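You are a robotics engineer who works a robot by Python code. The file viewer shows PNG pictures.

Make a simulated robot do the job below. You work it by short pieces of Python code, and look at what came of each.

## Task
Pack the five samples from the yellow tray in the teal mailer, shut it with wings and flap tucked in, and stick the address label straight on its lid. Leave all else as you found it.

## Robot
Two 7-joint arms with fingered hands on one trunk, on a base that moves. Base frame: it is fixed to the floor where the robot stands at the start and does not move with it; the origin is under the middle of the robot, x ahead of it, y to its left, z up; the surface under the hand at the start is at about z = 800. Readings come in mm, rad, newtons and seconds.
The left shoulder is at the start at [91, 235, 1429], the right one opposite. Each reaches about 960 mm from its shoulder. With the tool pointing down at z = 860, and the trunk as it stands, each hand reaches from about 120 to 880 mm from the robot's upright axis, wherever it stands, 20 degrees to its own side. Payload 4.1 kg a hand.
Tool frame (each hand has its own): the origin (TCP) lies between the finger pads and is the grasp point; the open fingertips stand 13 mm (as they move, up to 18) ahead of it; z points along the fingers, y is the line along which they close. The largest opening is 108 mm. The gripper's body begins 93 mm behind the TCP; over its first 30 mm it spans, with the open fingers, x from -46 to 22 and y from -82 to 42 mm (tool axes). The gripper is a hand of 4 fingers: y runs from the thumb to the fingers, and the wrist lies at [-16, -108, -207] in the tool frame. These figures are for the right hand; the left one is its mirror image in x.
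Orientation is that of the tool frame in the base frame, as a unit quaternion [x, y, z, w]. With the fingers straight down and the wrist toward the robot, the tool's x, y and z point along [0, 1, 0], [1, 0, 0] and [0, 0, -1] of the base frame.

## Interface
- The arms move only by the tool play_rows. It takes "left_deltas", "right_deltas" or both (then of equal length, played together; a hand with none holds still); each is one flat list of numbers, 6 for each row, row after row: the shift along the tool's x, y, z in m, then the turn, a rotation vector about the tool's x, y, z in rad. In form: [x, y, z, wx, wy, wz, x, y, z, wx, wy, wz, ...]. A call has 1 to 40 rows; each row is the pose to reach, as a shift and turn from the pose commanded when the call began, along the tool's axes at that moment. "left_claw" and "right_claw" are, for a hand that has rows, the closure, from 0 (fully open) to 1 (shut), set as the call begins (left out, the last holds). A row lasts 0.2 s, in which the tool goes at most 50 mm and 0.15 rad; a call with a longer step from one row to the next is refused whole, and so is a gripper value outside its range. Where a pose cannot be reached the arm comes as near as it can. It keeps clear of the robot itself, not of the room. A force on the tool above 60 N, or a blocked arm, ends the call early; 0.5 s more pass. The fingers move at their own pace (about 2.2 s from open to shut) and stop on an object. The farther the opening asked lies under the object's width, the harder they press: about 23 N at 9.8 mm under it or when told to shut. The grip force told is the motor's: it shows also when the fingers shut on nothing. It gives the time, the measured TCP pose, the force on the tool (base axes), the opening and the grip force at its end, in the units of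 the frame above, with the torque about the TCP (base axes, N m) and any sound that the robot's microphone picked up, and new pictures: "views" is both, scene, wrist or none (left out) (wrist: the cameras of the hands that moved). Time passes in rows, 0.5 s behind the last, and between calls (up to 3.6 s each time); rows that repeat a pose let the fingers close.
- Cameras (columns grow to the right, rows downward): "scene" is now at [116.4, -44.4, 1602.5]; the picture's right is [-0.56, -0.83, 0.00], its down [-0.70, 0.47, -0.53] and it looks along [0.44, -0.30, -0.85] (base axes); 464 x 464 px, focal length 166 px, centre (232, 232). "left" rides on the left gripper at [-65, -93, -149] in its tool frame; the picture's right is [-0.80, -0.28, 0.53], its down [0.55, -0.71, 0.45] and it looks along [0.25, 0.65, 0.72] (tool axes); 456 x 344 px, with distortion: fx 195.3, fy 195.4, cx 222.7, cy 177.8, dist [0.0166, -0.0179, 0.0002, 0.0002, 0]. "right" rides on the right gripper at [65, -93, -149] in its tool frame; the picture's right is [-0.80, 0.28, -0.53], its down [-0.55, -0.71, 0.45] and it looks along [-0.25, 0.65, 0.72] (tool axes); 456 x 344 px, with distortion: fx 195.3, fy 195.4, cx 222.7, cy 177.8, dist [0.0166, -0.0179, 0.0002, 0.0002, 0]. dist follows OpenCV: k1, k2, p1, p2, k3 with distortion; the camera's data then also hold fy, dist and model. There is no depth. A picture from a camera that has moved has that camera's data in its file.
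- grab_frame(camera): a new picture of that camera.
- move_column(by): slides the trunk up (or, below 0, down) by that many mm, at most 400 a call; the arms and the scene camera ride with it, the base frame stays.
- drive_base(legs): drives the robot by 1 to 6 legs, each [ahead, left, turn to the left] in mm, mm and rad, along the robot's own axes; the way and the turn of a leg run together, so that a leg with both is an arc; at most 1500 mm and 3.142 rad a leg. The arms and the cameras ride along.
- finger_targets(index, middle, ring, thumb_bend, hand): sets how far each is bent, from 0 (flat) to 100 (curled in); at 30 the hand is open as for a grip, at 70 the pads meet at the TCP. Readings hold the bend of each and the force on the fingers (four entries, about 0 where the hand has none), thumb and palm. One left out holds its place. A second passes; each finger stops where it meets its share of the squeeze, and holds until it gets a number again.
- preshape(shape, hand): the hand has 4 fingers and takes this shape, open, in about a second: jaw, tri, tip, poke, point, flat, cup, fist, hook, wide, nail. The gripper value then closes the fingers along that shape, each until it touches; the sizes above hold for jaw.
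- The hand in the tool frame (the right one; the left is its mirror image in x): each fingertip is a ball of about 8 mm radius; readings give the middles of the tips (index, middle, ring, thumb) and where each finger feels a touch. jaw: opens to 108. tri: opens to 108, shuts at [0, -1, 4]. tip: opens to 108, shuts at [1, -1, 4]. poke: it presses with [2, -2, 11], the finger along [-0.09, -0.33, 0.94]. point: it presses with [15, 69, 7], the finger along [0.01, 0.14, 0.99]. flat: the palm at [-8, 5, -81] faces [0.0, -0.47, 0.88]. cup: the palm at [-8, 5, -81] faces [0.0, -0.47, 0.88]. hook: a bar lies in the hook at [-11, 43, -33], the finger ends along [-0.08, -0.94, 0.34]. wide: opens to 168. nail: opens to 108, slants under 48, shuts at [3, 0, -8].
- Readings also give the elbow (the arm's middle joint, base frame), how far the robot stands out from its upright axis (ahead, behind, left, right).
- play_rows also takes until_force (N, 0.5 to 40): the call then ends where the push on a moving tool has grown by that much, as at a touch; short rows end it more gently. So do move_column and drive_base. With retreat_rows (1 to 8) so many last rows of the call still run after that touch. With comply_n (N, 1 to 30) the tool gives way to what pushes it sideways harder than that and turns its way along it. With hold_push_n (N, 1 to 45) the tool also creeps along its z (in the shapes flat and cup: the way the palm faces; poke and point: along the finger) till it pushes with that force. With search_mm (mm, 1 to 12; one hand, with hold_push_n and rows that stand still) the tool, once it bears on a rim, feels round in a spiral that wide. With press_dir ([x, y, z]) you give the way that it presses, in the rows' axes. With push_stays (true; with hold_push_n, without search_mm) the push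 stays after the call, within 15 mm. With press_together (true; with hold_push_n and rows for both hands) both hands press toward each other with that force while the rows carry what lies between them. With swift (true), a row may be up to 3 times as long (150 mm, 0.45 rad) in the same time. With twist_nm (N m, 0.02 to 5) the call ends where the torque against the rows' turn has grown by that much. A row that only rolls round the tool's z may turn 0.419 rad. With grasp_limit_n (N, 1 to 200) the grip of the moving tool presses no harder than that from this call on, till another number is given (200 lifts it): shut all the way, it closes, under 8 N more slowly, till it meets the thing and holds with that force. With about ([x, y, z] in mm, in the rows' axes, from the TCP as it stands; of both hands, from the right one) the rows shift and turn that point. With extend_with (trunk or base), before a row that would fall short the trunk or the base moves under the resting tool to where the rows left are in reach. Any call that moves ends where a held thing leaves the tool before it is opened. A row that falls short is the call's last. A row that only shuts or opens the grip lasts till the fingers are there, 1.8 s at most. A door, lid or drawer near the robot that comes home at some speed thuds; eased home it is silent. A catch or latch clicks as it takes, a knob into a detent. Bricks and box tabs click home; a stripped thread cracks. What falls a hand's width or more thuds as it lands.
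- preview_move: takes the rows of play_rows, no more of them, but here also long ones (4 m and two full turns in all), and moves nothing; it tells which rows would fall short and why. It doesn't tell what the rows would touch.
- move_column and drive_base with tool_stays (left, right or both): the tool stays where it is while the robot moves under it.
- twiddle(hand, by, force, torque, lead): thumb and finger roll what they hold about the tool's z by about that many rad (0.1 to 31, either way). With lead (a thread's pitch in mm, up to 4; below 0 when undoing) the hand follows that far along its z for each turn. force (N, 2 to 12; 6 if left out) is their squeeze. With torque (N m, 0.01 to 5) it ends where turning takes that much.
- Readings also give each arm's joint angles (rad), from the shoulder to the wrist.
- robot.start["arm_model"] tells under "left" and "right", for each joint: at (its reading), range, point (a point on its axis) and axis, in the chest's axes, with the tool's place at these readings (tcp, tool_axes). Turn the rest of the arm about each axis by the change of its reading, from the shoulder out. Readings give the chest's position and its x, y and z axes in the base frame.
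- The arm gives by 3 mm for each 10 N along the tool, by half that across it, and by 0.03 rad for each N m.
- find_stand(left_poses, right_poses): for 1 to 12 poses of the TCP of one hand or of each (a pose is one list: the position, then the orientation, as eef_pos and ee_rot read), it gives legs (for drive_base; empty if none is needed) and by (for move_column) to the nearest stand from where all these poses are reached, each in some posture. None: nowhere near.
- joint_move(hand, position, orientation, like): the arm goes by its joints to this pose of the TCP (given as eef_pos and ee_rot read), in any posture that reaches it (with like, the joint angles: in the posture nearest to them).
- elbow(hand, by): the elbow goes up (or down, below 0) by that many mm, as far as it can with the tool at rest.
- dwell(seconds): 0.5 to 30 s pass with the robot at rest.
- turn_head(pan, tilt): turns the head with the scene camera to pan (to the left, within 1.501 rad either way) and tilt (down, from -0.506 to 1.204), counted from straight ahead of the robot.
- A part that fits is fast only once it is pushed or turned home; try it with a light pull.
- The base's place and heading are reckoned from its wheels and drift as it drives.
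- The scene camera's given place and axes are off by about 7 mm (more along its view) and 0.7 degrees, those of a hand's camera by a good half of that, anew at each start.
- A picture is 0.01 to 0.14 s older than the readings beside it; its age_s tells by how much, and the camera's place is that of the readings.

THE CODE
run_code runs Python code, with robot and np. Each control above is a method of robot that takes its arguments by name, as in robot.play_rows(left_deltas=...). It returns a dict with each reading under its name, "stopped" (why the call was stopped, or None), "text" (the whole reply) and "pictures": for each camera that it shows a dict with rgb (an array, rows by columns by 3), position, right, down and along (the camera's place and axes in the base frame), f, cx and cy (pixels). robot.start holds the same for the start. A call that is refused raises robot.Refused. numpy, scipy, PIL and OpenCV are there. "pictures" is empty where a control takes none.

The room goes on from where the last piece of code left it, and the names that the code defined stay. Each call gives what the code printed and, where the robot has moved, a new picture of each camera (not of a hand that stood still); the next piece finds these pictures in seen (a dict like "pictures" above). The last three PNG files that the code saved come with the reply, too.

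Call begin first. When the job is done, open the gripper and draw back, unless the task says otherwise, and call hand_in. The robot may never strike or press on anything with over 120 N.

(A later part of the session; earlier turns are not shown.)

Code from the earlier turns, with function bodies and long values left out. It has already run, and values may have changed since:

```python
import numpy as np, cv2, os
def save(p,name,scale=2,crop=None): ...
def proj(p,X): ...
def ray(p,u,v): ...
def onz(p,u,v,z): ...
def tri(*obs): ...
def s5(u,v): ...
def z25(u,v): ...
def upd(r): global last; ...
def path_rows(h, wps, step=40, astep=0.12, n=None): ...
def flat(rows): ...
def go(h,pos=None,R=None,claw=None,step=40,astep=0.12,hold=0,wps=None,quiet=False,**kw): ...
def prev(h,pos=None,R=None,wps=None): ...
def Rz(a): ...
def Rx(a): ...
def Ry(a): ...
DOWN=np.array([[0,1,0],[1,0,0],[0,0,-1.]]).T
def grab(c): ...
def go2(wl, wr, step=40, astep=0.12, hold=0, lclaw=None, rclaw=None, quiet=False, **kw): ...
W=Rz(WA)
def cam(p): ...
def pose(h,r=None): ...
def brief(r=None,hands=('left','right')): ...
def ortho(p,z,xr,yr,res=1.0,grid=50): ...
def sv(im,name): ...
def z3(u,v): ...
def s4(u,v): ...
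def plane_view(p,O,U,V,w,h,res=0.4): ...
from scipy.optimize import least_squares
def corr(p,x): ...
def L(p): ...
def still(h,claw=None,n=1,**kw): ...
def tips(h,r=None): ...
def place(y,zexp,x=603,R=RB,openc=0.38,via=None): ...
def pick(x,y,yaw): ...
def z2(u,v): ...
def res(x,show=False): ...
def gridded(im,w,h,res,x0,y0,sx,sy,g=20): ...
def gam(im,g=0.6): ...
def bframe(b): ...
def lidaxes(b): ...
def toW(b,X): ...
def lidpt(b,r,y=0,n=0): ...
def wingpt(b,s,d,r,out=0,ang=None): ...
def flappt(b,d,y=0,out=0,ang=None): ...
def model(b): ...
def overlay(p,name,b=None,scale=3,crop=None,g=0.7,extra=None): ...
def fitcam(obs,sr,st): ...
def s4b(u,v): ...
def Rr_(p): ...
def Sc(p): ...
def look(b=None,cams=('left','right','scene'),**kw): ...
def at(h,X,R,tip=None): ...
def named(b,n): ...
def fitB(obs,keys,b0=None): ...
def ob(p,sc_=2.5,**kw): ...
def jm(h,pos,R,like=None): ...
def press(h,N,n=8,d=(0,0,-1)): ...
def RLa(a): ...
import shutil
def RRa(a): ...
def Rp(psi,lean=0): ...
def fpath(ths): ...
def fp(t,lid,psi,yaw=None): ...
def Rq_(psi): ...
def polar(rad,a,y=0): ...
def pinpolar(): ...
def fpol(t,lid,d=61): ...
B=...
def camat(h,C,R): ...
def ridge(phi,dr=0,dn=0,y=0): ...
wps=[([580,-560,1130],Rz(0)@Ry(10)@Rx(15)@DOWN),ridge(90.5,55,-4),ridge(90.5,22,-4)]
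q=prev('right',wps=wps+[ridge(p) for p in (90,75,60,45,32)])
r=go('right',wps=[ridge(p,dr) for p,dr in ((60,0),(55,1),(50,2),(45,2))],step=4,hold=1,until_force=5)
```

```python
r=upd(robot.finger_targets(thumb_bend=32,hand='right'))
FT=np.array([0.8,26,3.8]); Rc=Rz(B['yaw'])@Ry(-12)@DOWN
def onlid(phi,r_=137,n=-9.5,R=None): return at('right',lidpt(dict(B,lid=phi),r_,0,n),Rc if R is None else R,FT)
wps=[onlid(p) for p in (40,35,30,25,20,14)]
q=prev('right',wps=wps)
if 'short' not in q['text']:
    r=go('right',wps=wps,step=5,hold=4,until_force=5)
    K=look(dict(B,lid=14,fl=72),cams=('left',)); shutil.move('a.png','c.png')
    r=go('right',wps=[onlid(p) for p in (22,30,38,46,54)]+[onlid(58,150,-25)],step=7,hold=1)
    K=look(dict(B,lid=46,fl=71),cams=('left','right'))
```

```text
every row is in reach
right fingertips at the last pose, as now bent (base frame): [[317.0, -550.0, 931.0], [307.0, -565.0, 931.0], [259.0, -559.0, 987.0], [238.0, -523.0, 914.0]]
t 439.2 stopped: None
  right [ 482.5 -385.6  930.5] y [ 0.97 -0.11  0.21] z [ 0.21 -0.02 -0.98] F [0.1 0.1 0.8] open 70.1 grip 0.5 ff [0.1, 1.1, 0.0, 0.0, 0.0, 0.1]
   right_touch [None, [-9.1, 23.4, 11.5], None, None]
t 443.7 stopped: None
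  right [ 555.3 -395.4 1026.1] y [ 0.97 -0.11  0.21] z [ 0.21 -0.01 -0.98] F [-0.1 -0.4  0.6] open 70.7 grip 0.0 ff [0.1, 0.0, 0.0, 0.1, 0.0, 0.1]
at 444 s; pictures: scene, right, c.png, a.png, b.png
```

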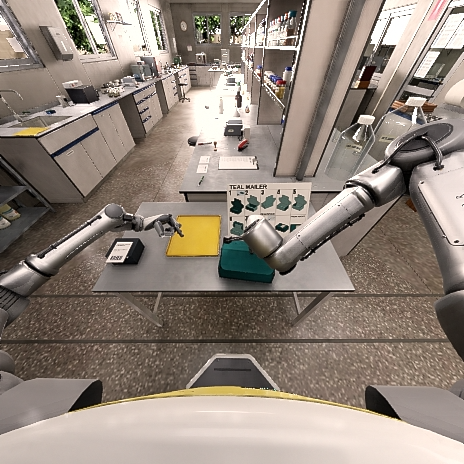

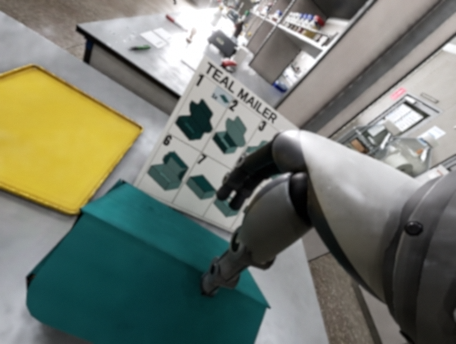

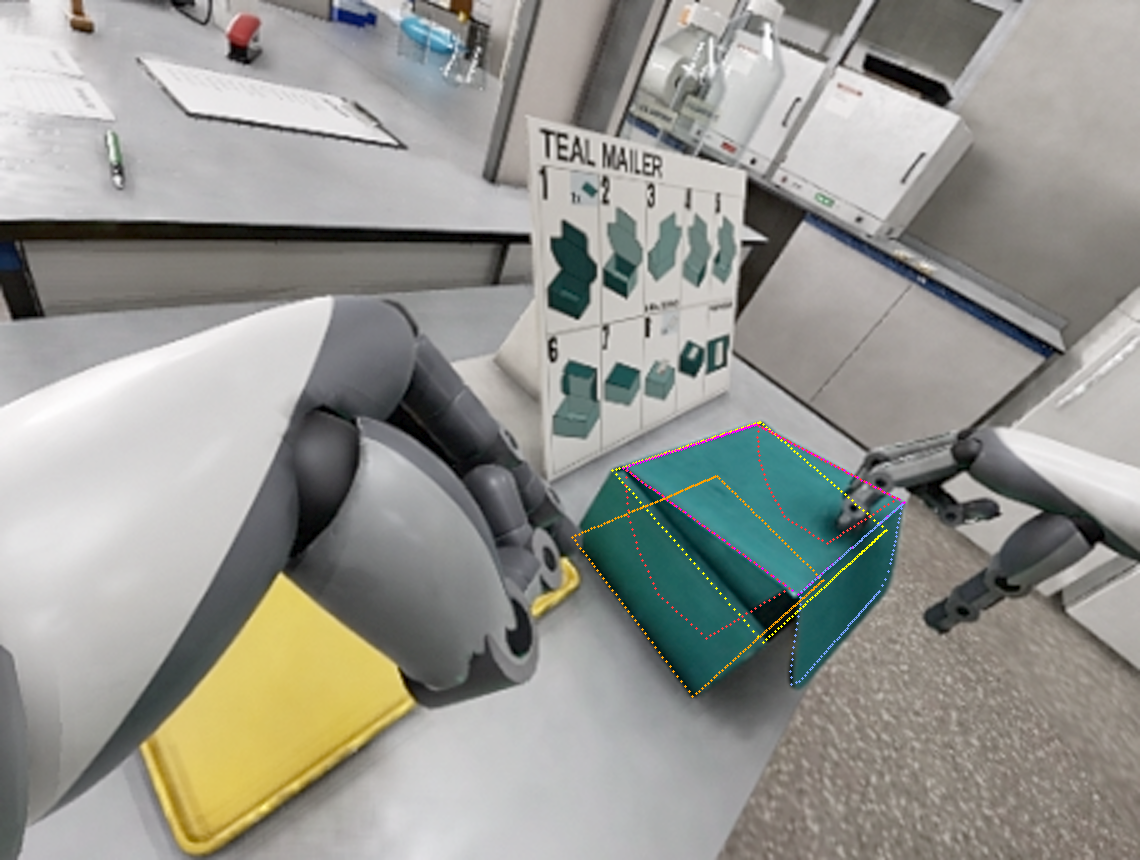

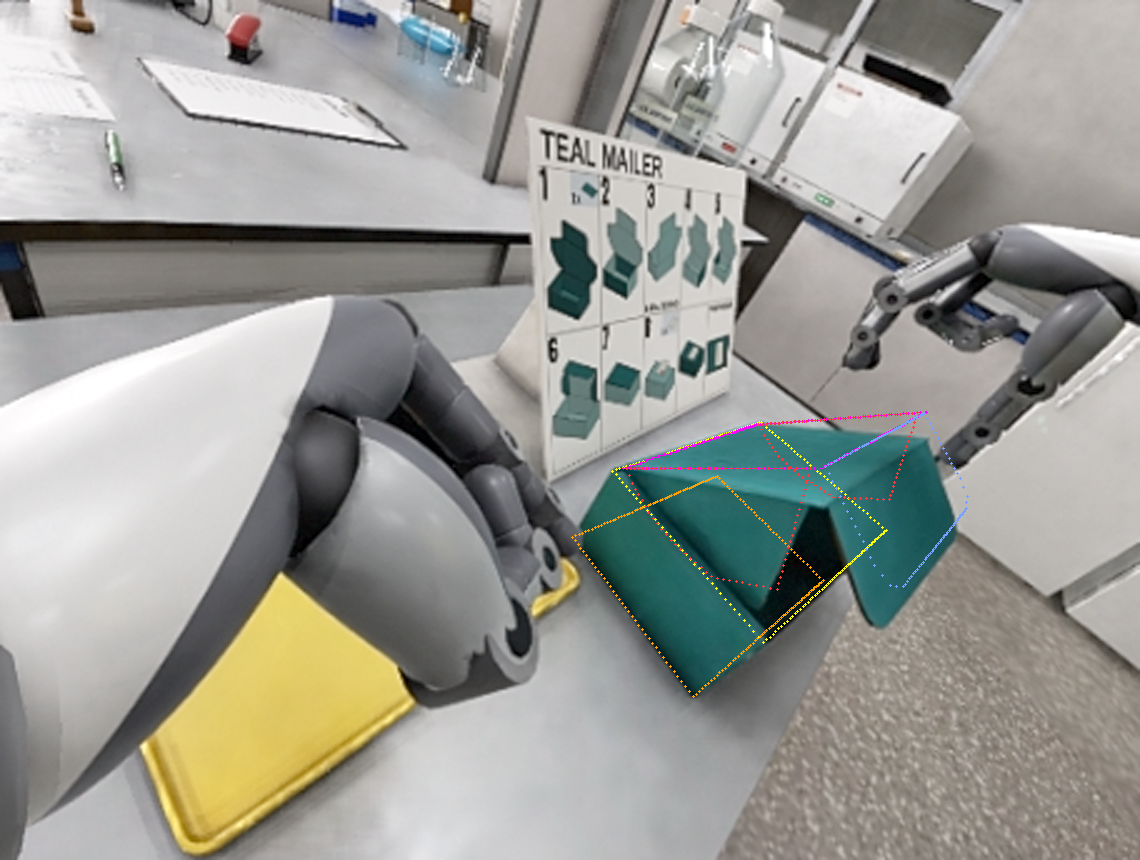

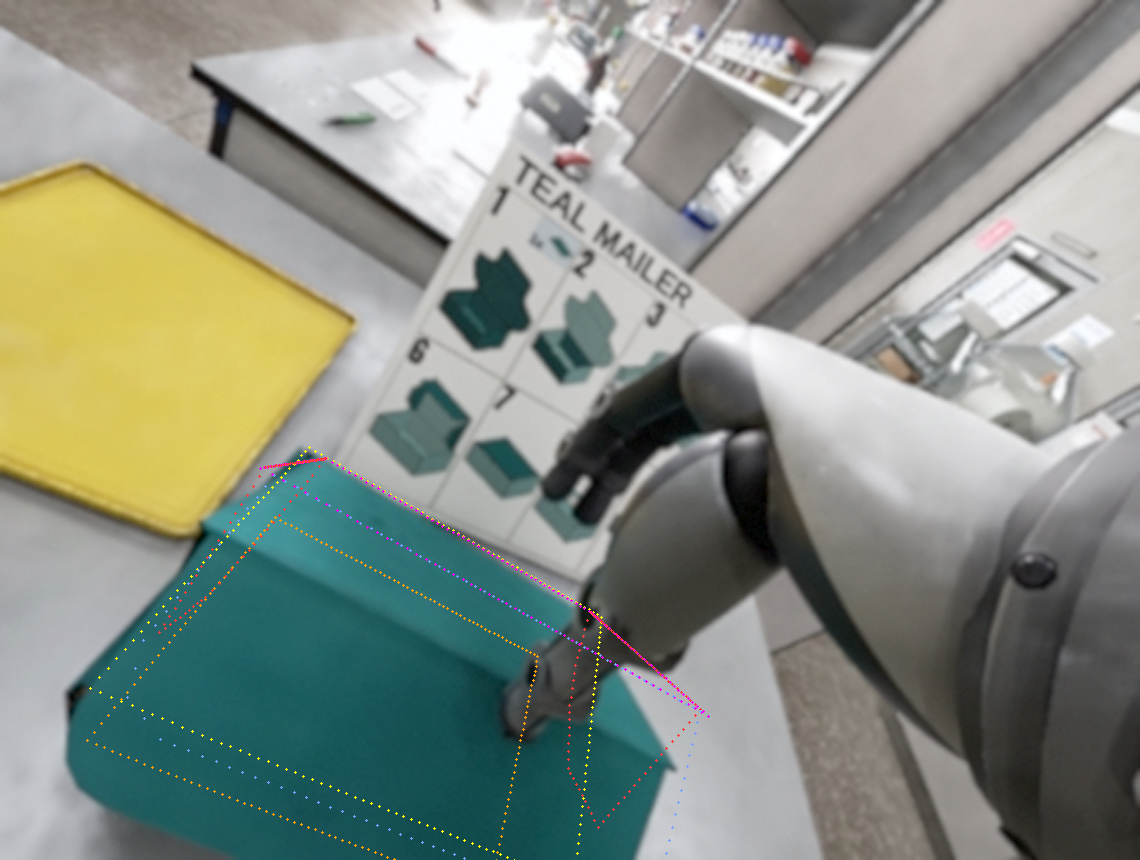

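```python
B=fitB(ob(K['left'],FLb=(693,697),BLb=(575,538),BLt=(612,468),lidL=(828,505),lidR=(926,438),fL=(874,627),BRt=(764,423)),['x','y','yaw','lid','fl'],dict(B,lid=37))
P,R=pose('right')
r=go('right',P+[20,0,25],R,step=15)
r=upd(robot.preshape(shape='tip',hand='right')); r=still('right',0.2,3); print(r['right_fingertips'])
ft=np.array(r['right_fingertips']); BT=(ft[0]+ft[3])/2; dyaw=np.degrees(np.arctan2(ft[0,0]-ft[3,0],ft[0,1]-ft[3,1])); print(BT,dyaw)
Rbk=Rz(B['yaw']+90-dyaw)@DOWN
wps=[([610,-420,1060],Rz(40)@DOWN),at('right',toW(B,[28,0,110]),Rbk,BT),at('right',toW(B,[24,0,25]),Rbk,BT)]
q=prev('right',wps=wps+[at('right',toW(B,[20,0,-18]),Rbk,BT)])
if 'short' not in q['text']:
    r=go('right',wps=wps,step=25,hold=2)
    print(tips('right'),W.T@np.array(r['right_elbow']),r['right_joint angles'])
    K=look(B,extra=tips('right'))
```

```text
{'x': 637.9, 'y': -403.3, 'yaw': -6.3, 'lid': 37.5, 'wl': 89, 'wr': 88, 'fl': 70.1} max res 1.3
t 444.8 stopped: None
  right [ 575.2 -394.6 1050.6] y [ 0.97 -0.11  0.21] z [ 0.21 -0.01 -0.98] F [0.1 0.1 0.1] open 70.7 grip 0.0 ff [0.0, 0.1, 0.0, 0.0, 0.0, 0.0]
[[-0.1, 49.9, 3.7], [-9.8, -3.5, -50.7], [-26.8, -7.1, -59.8], [-5.7, -51.0, 3.2]]
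[-2.9  -0.55  3.45] 3.17668511056269
every row is in reach
right fingertips at the last pose, as now bent (base frame): [[468.0, -589.0, 869.0], [447.0, -640.0, 925.0], [459.0, -651.0, 934.0], [418.0, -677.0, 871.0]]
t 451.1 stopped: None
  right [ 657.6 -404.7  915.4] y [ 0.16  0.99 -0.  ] z [-0. -0. -1.] F [0.3 0.8 0.5] open 85.7 grip 0.1 ff [0.0, 0.0, 0.0, 0.0, 0.0, 0.0]
[[ 665.931 -355.529  911.48 ]
 [ 666.783 -409.568  966.107]
 [ 682.972 -416.488  975.512]
 [ 654.833 -455.97   912.42 ]] [ 463.26  -663.377 1366.5  ] [1.628, 0.63, -2.395, 1.456, 0.499, 0.356, 1.047]
at 451 s; pictures: scene, right, a.png, b.png, c.png
```

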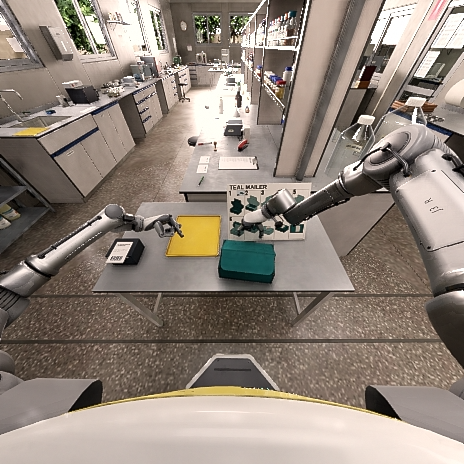

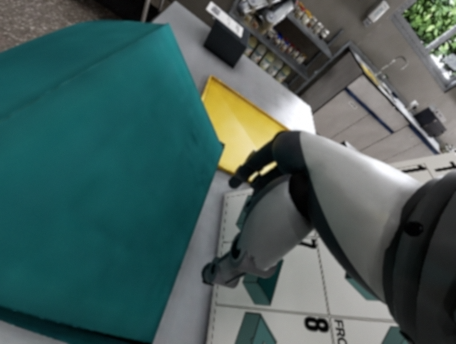

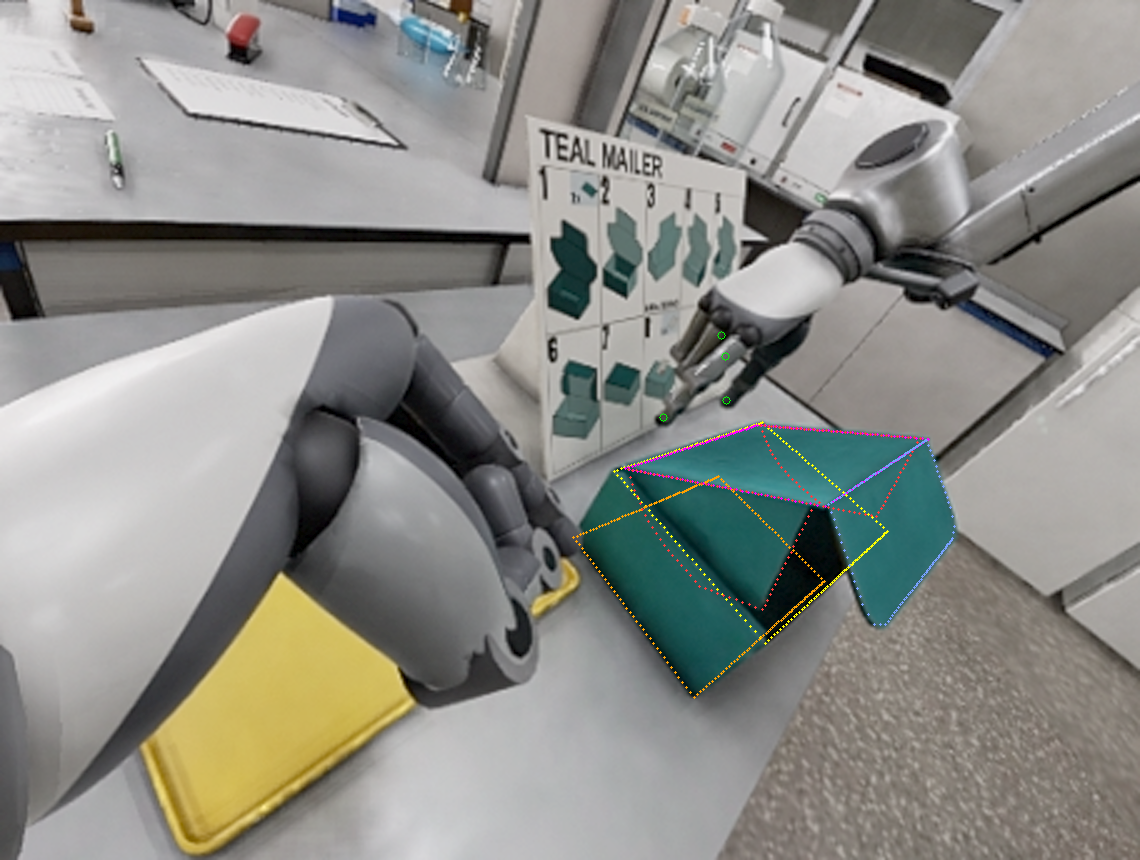

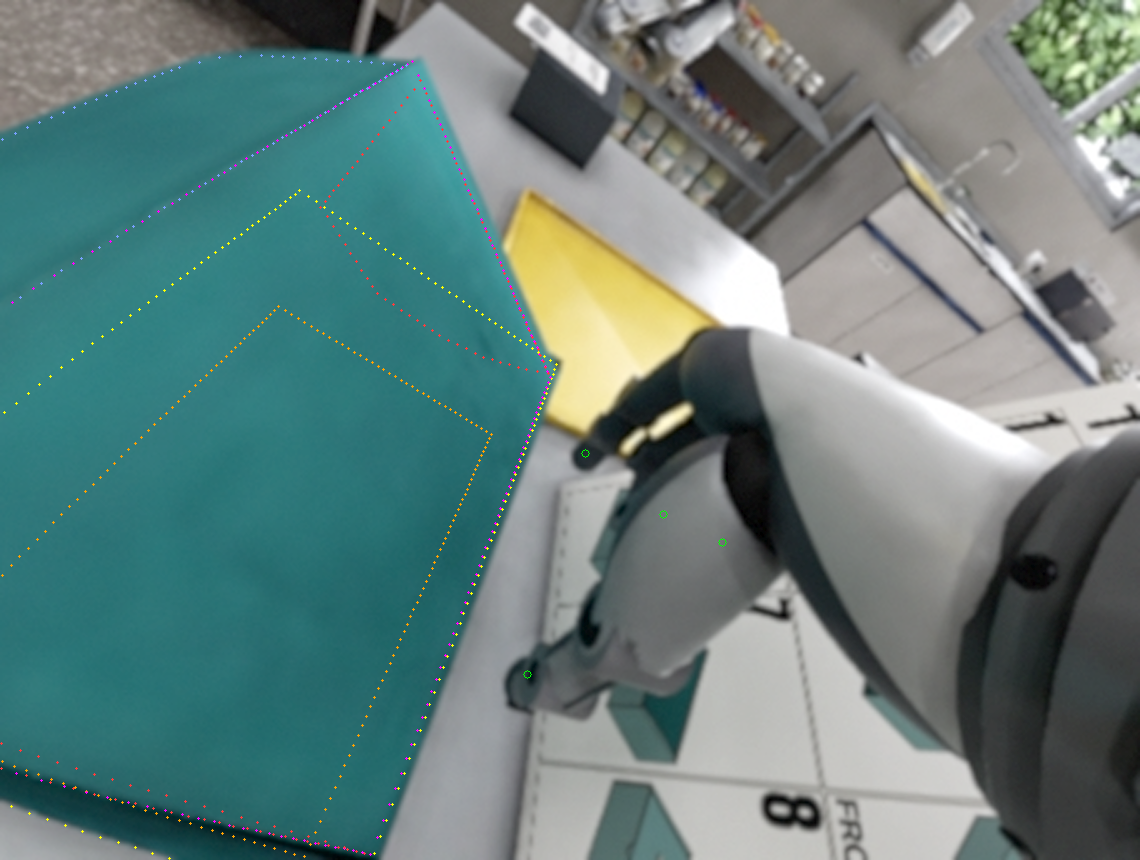

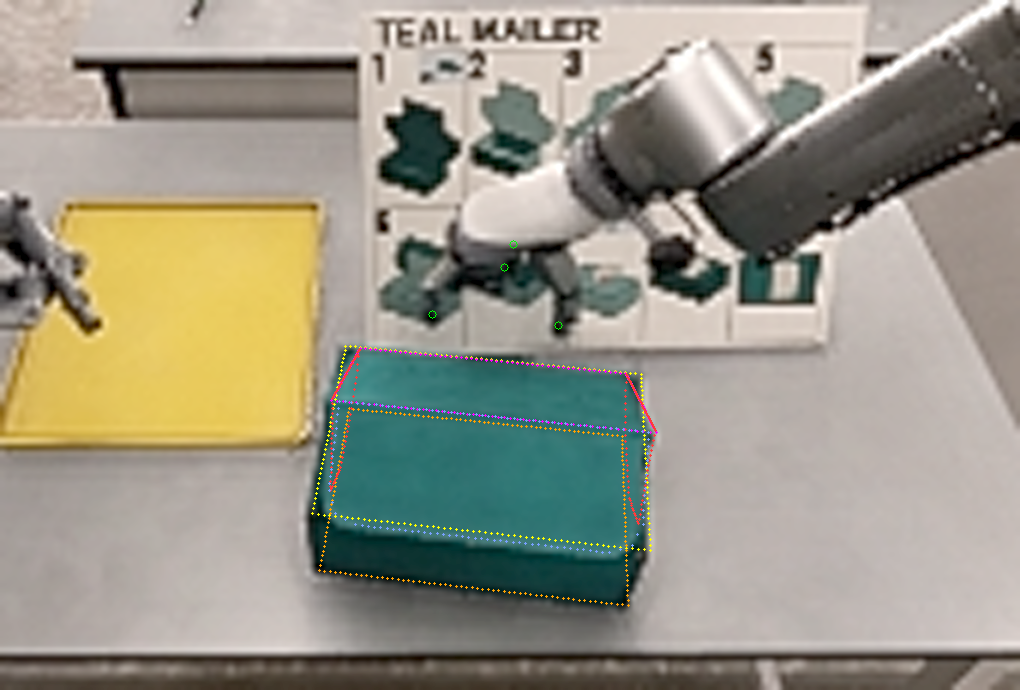

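```python
r=go('right',wps=[at('right',toW(B,[20,0,-16]),Rbk,BT),at('right',toW(B,[11.5,0,-16]),Rbk,BT)],step=5,hold=1,until_force=4)
O,Rq=bframe(B); print((tips('right')-O)@Rq)
TP=np.array([-2,2,4.])
Rt=Rz(B['yaw']-15)@Ry(-50)@DOWN
def tk(lid,t,d=52,out=9.5,R=None): return at('left',flappt(dict(B,lid=lid),d,0,out,t),Rt if R is None else R,TP)
wps=[([500,-230,1010],Rz(-22)@Ry(-25)@Rx(-25)@DOWN),tk(37.5,70,55,55),tk(37.5,70,52,22)]
path=[tk(37.5,70),tk(38,85),tk(38,100),tk(37,112),tk(33,113),tk(28,113),tk(23,111)]
q=prev('left',wps=wps+path)
if 'short' not in q['text']:
    r=go('left',wps=wps,step=25,hold=2)
    print(W.T@np.array(r['left_elbow']),r['left_joint angles'])
    K=look(B,extra=tips('left')[:1])
```

```text
t 453.6 stopped: None
  right [ 648.7 -403.7  876. ] y [ 0.17  0.99 -0.01] z [ 0.   -0.01 -1.  ] F [0.6 0.9 0.8] open 85.7 grip 0.1 ff [0.9, 0.1, 0.1, 0.1, 0.1, 0.0]
   right_touch [[9.8, 51.8, -13.7], None, None, None]
[[ 13.791  50.563 -15.987]
 [ 20.296  -2.992  38.736]
 [ 37.11   -8.123  48.189]
 [ 13.516 -50.487 -14.897]]
every row is in reach
left fingertips at the last pose, as now bent (base frame): [[292.0, -549.0, 896.0], [270.0, -509.0, 927.0], [276.0, -491.0, 931.0], [263.0, -525.0, 924.0]]
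t 457.6 stopped: None
  left [ 458.6 -384.3  971.8] y [ 0.61 -0.23  0.76] z [ 0.71 -0.28 -0.65] F [0.7 0.4 0. ] open 0.0 grip 0.1 ff [0.1, 0.0, 0.1, 0.0, 0.1, 0.0]
[ 15.479 -66.742 934.7  ] [-0.183, 0.136, -0.899, 1.984, -1.15, -0.532, 1.068]
at 458 s; pictures: scene, right, left, a.png, b.png, c.png
```

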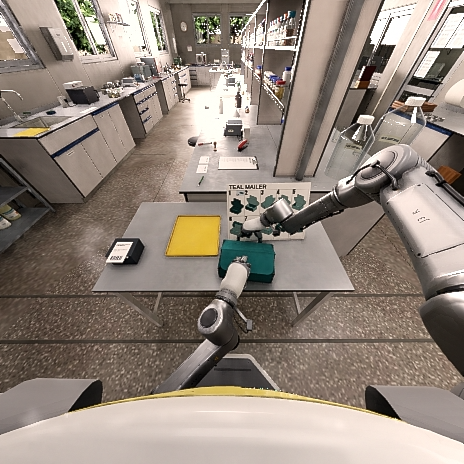

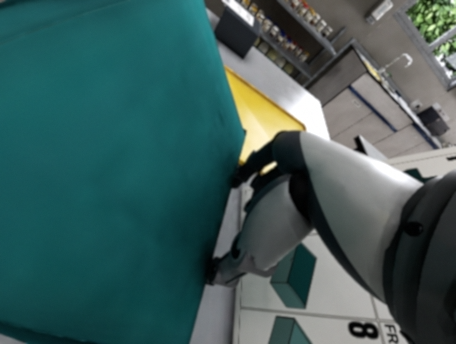

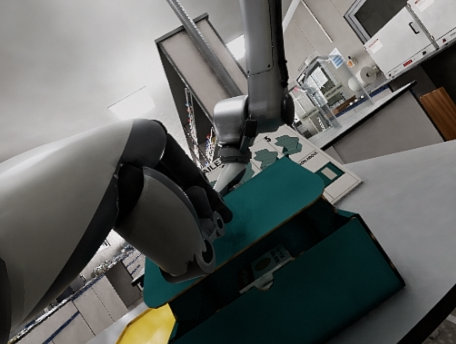

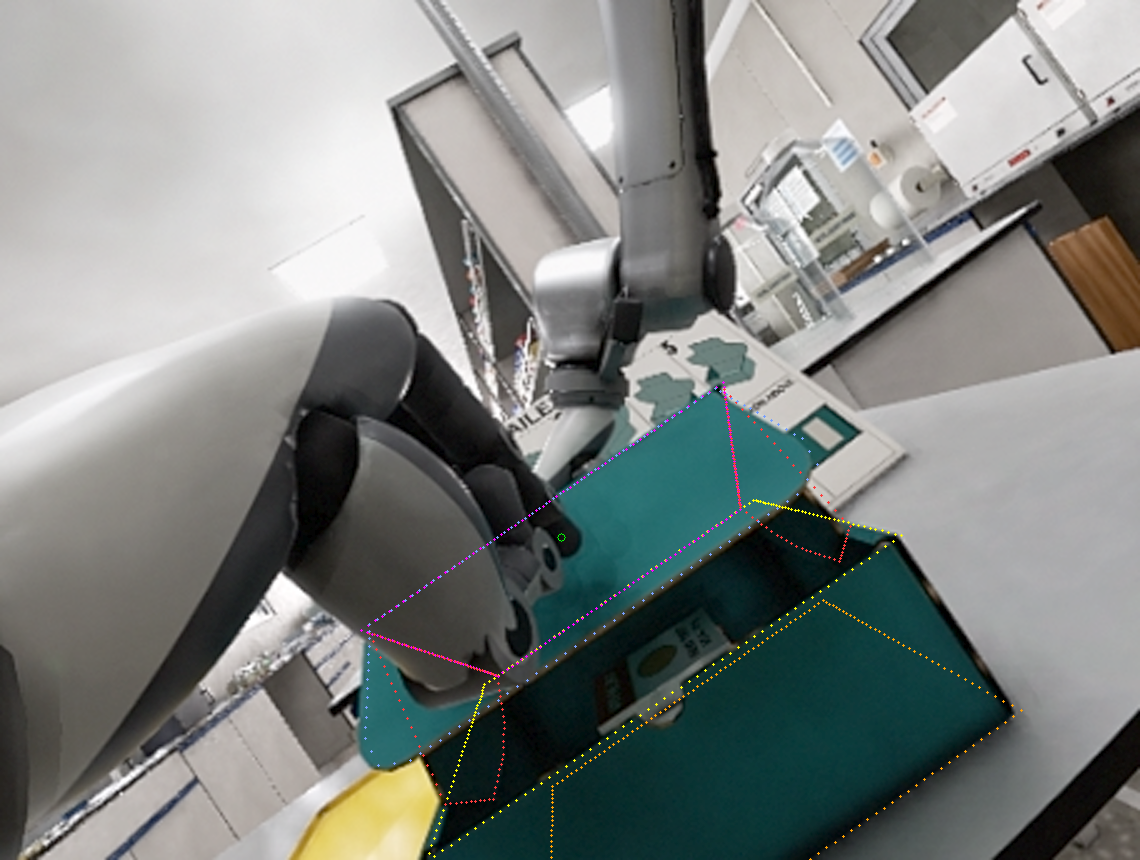

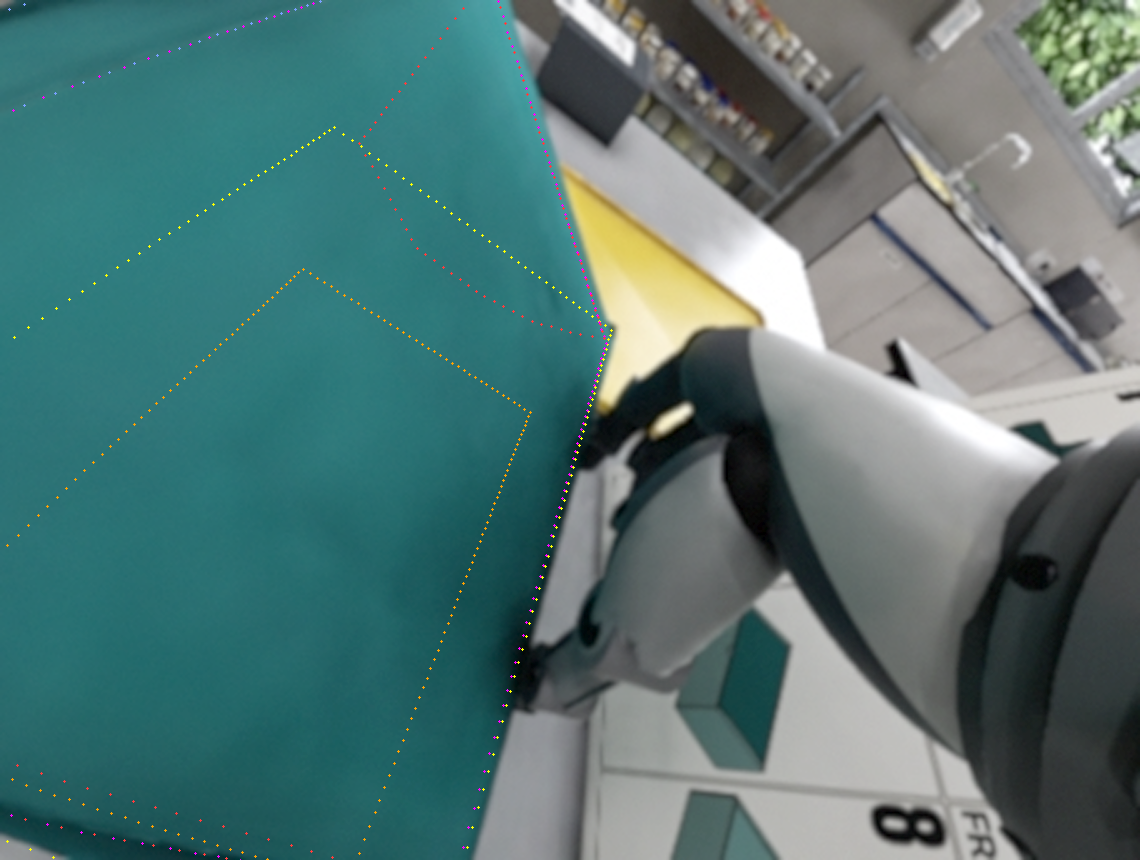

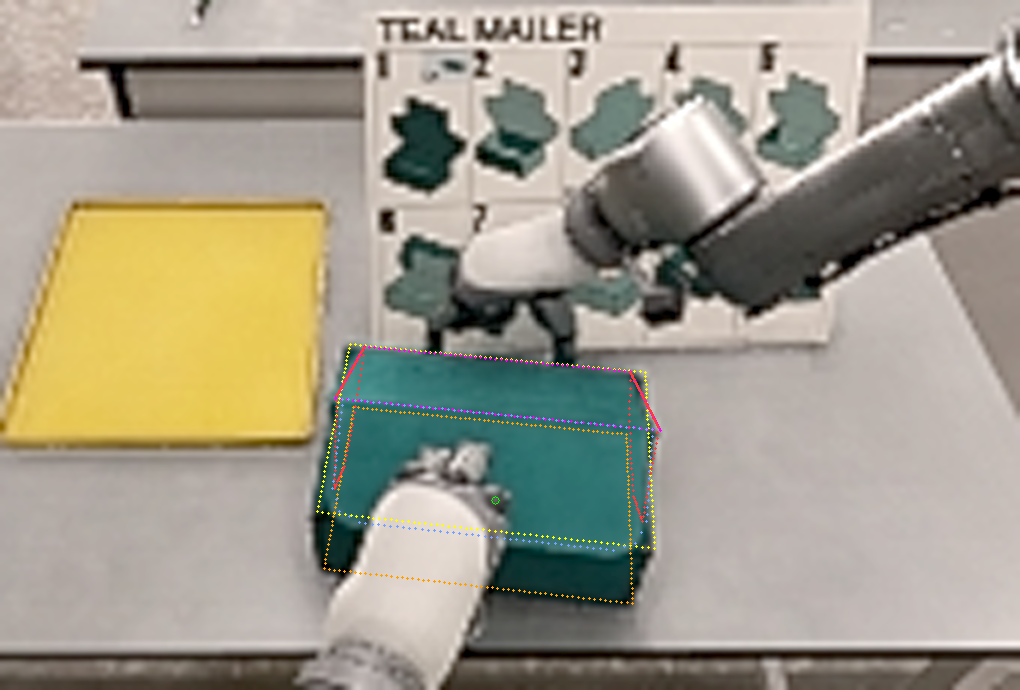

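```python
r=go('left',wps=[tk(37.5,70),tk(38,80),tk(38,90),tk(38,100),tk(37,111)],step=4,hold=1,until_force=10)
brief()
K=look(dict(B,lid=37,fl=111),cams=('left','scene'),extra=tips('left')[:1])
```

```text
t 461.1 stopped: None
  left [ 492.9 -382.5  933.9] y [ 0.6  -0.23  0.77] z [ 0.72 -0.28 -0.64] F [-4.2 -0.6  1.1] open 0.0 grip 0.1 ff [4.0, 0.0, 0.0, 0.1, 0.1, 0.0]
   left_touch [[3.7, 3.1, 10.5], None, None, None]
   right_touch [[8.8, 52.0, -13.7], None, None, [3.2, -53.0, -12.6]]
t 461.1 stopped: None
  left [ 492.9 -382.5  933.9] y [ 0.6  -0.23  0.77] z [ 0.72 -0.28 -0.64] F [-4.2 -0.6  1.1] open 0.0 grip 0.1 ff [4.0, 0.0, 0.0, 0.1, 0.1, 0.0]
  right [ 648.2 -404.8  875.2] y [ 0.17  0.99 -0.  ] z [-0. -0. -1.] F [ 2.1  0.  -0.3] open 86.4 grip 0.1 ff [1.4, 0.1, 0.0, 0.1, 0.8, 0.0]
   left_touch [[3.7, 3.1, 10.5], None, None, None]
   right_touch [[8.8, 52.0, -13.7], None, None, [3.2, -53.0, -12.6]]
at 461 s; pictures: scene, left, a.png, b.png
```

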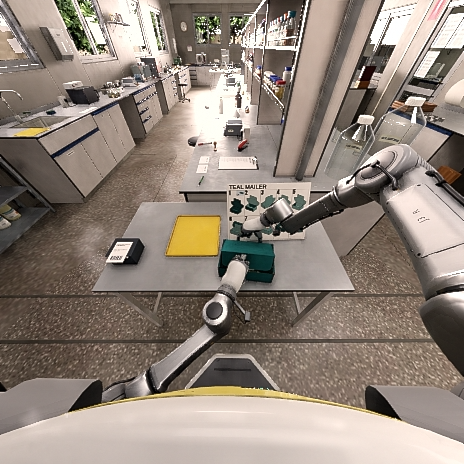

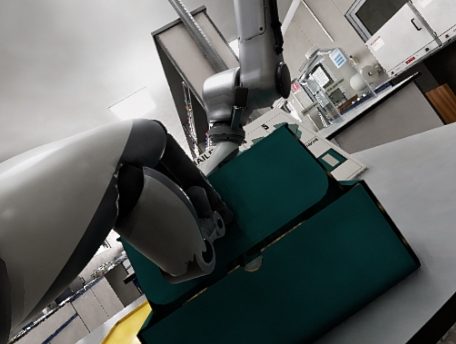

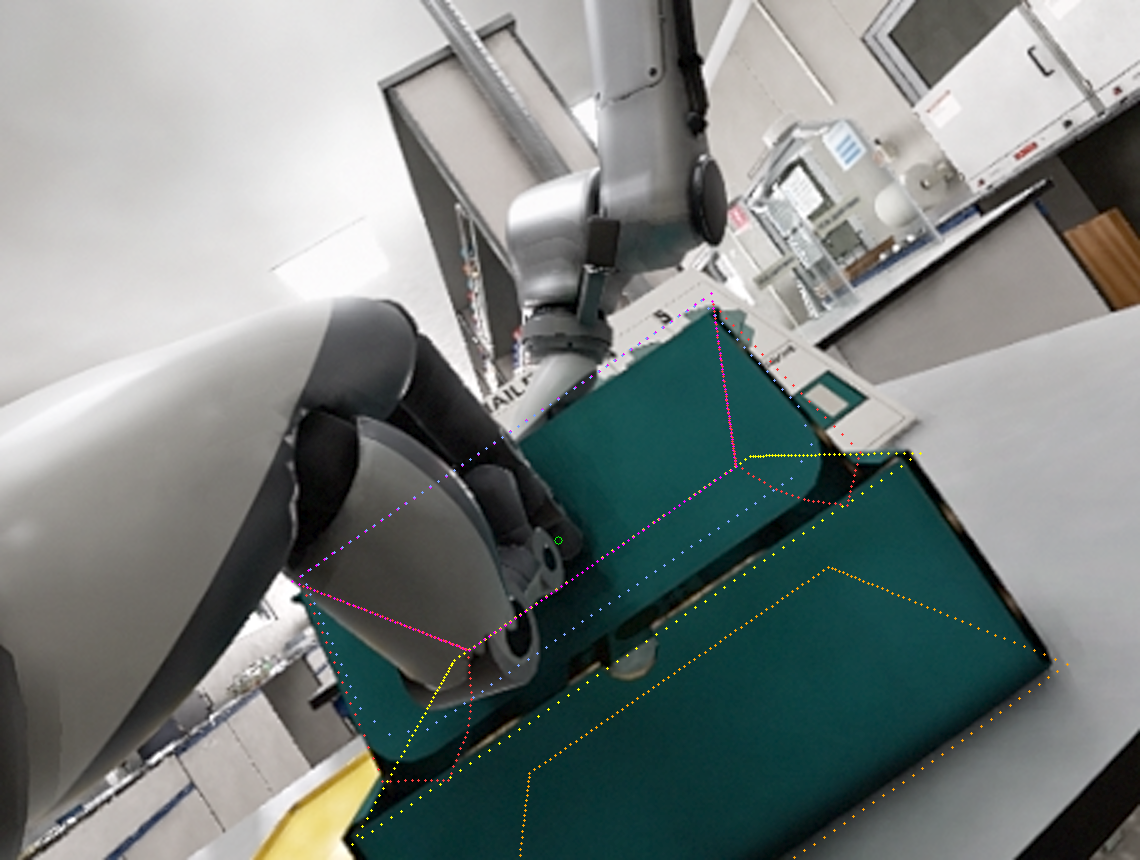

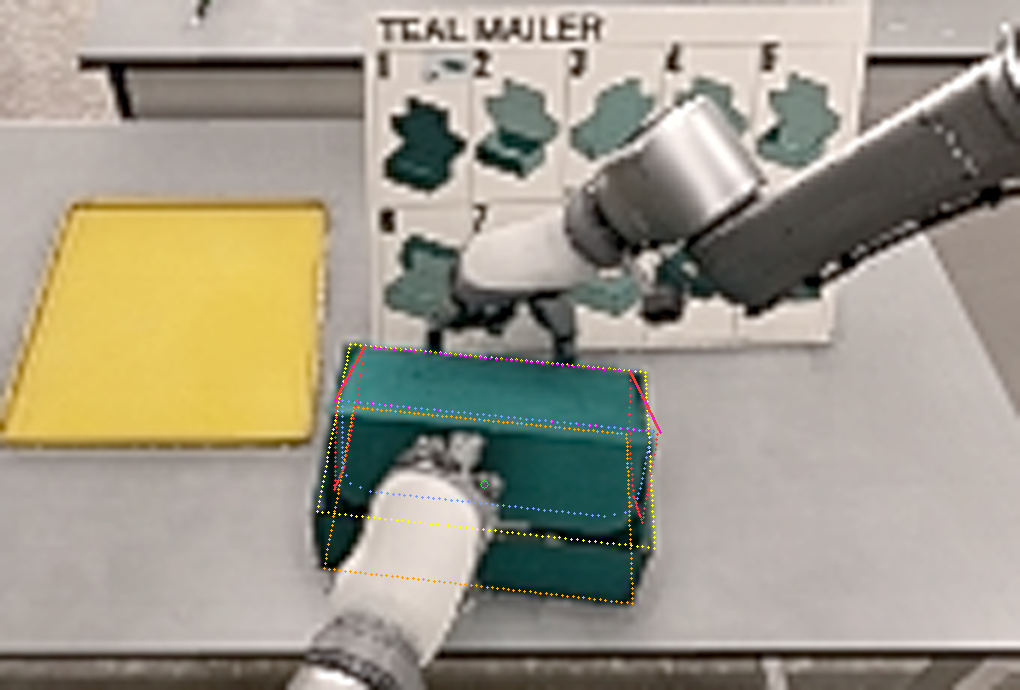

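```python
def linefit(obs,lines,keys,b0):
    def mk(x): return dict(b0,**{k:float(v) for k,v in zip(keys,x)})
    def f(x):
        b=mk(x); o=[proj(p,named(b,n))[0]-uv for p,n,uv in obs]
        for p,n1,n2,uv in lines:
            Q=proj(p,np.linspace(named(b,n1),named(b,n2),30)); i=np.argmin(np.linalg.norm(Q[:-1]-uv,axis=1)); t=Q[i+1]-Q[i]; t/=np.linalg.norm(t); e=np.array(uv)-Q[i]
            o.append([t[0]*e[1]-t[1]*e[0]])
        return np.r_[np.concatenate(o),(x-[b0[k] for k in keys])*0.003]
    s=least_squares(f,[b0[k] for k in keys],loss='soft_l1',diff_step=1e-4); b=mk(s.x); print({k:round(v,1) for k,v in b.items()},f(s.x).round(1)); return b
pk=K['left']
ln=[(pk,('f',79,82),('f',79,-82),z25(*uv)) for uv in((700,559),(760,519),(570,652),(480,722))]+[(pk,('l',150,107,-1),('l',150,-107,-1),z25(*uv)) for uv in((600,381),(680,328))]+[(pk,('f',0,-102),('f',59,-102),z25(*uv)) for uv in((780,390),(808,425))]
Bt=linefit(ob(pk,FRt=(912,453),FRb=(1052,660),FLt=(343,838),lidR=(716,309)),ln,['x','y','yaw','lid','fl'],dict(B,lid=34,fl=108))
O,Rq=bframe(Bt); print('tip local',(flappt(Bt,79)-O)@Rq,'ball',(tips('left')[0]-O)@Rq)
overlay(pk,'a.png',Bt,2.5,g=0.55)
```

```text
{'x': 640.9, 'y': -400.6, 'yaw': -5.5, 'lid': 34.2, 'wl': 89, 'wr': 88, 'fl': 107.8} [-1.2  0.5  0.3  0.1  3.3  1.8  0.3 -1.  -0.6 -0.1  0.2  2.6 -1.1 -0.5
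 -0.7  0.5  0.   0.   0.   0.  -0. ]
tip local [-146.409    0.       8.611] ball [-147.325    1.317   44.277]
at 461 s; pictures: a.png
```

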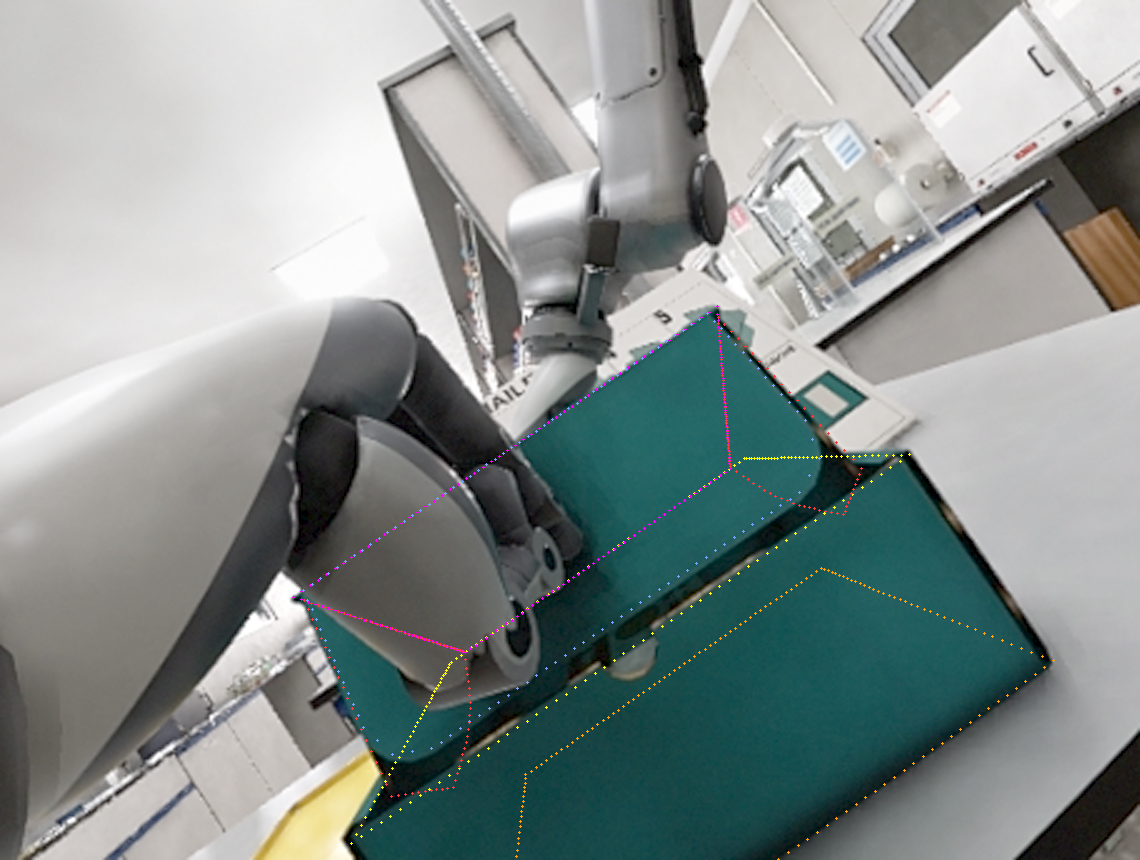

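```python
B.update(x=Bt['x'],y=Bt['y'],yaw=Bt['yaw'])
def ball(lid,t): return flappt(dict(B,lid=lid),46,0,9.5,t)
P,R=pose('left'); b0=ball(34.2,107.8)
wps=[(P+ball(l,t)-b0,R) for l,t in ((34.5,111),(31,111),(28,111),(25,110),(22.5,109))]
print([((ball(l,t)-O)@Rq).round(0) for l,t in ((34.2,107.8),(34.5,111),(28,111),(22.5,109))])
r=go('left',wps=wps,step=2.5,hold=1,until_force=6)
brief()
K=look(dict(B,lid=22.5,fl=109),cams=('left','scene'),extra=tips('left')[:1])
```

```text
[array([-146.,   -0.,   43.]), array([-144.,   -0.,   42.]), array([-147.,   -0.,   26.]), array([-151.,    0.,   12.])]
t 465.0 stopped: None
  left [ 488.3 -382.2  902.1] y [ 0.59 -0.23  0.77] z [ 0.72 -0.27 -0.64] F [-3.   0.8  0.7] open 0.0 grip 0.1 ff [2.8, 0.0, 0.0, 0.0, 0.0, 0.1]
   left_touch [[4.3, 4.1, 11.1], None, None, None]
   right_touch [[9.0, 49.7, -14.5], None, None, [2.9, -51.6, -13.3]]
t 465.0 stopped: None
  left [ 488.3 -382.2  902.1] y [ 0.59 -0.23  0.77] z [ 0.72 -0.27 -0.64] F [-3.   0.8  0.7] open 0.0 grip 0.1 ff [2.8, 0.0, 0.0, 0.0, 0.0, 0.1]
  right [ 648.3 -404.7  875.2] y [ 0.17  0.99 -0.  ] z [-0. -0. -1.] F [ 3.6 -1.1 -0.1] open 85.6 grip 0.0 ff [1.5, 0.0, 0.0, 0.0, 1.1, 0.1]
   left_touch [[4.3, 4.1, 11.1], None, None, None]
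   right_touch [[9.0, 49.7, -14.5], None, None, [2.9, -51.6, -13.3]]
at 465 s; pictures: scene, left, a.png, b.png
```

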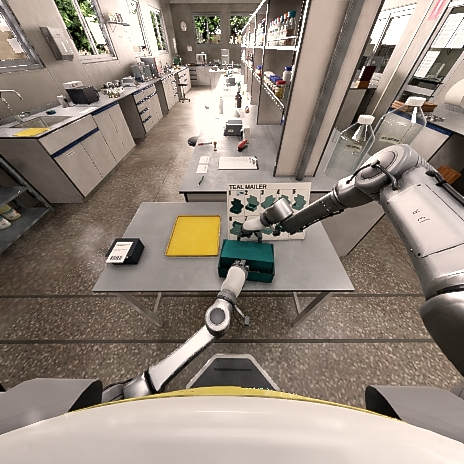

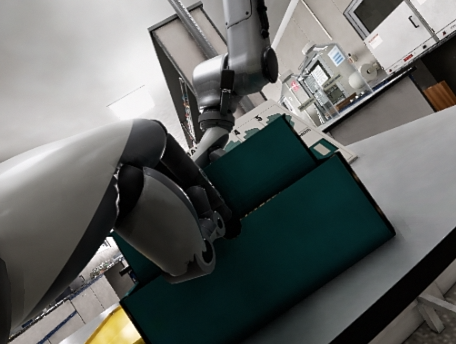

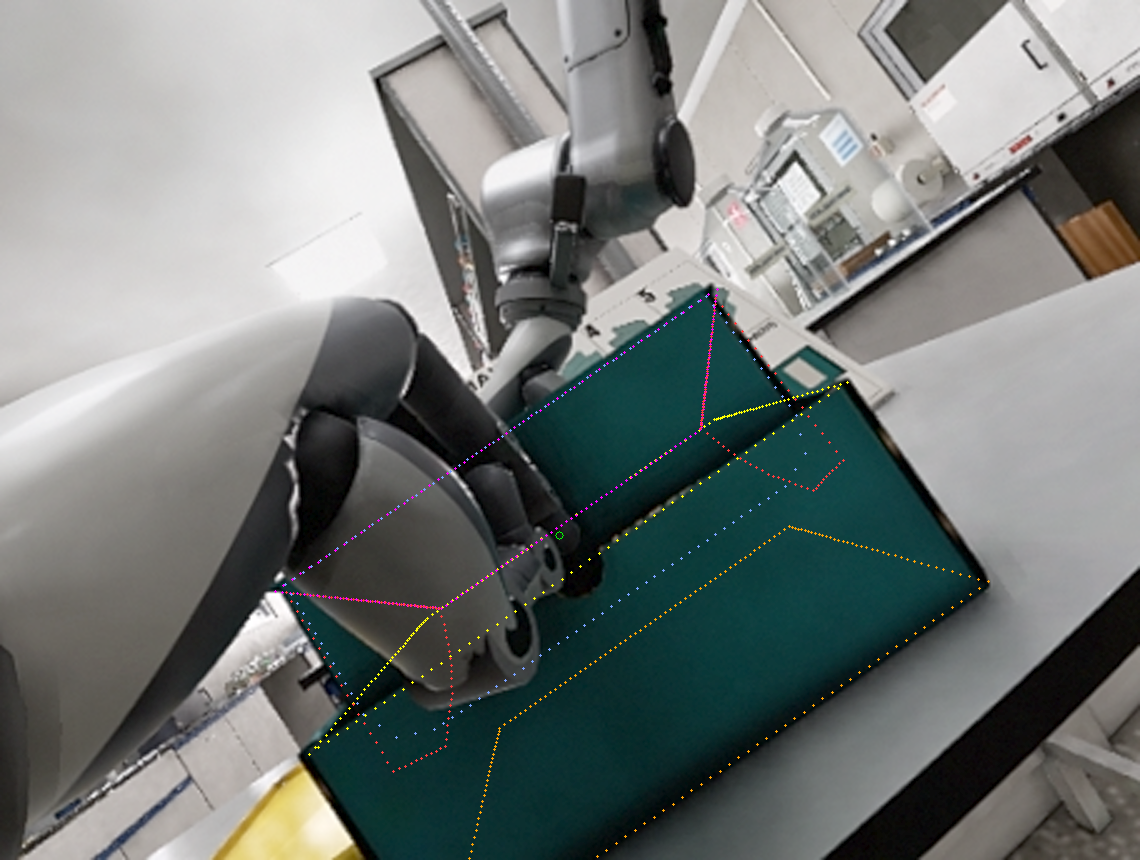

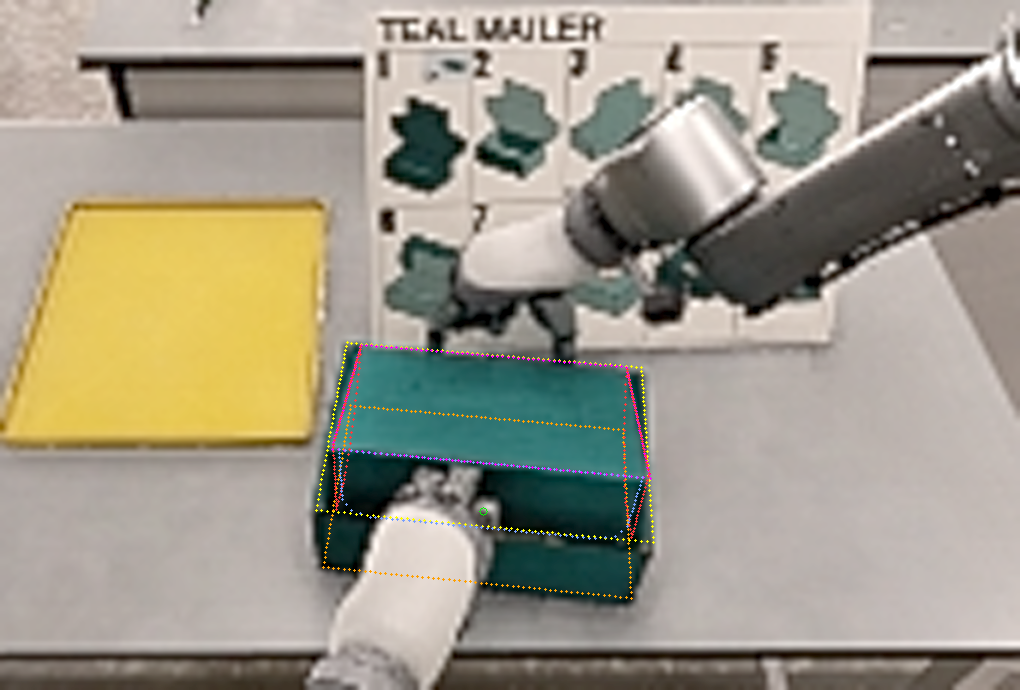

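```python
P,R=pose('left')
r=go('left',wps=[(P+Rq@[-14,0,0],R),(P+Rq@[-35,0,15],R)],step=4,hold=2)
K=look(dict(B,lid=22.5,fl=106),cams=('left','scene'))
```

```text
t 467.9 stopped: None
  left [ 455.7 -377.2  917.1] y [ 0.6  -0.23  0.77] z [ 0.72 -0.28 -0.64] F [-0.2 -0.5  0.8] open 0.0 grip 0.1 ff [0.0, 0.0, 0.0, 0.0, 0.0, 0.0]
at 468 s; pictures: scene, left, a.png, b.png
```

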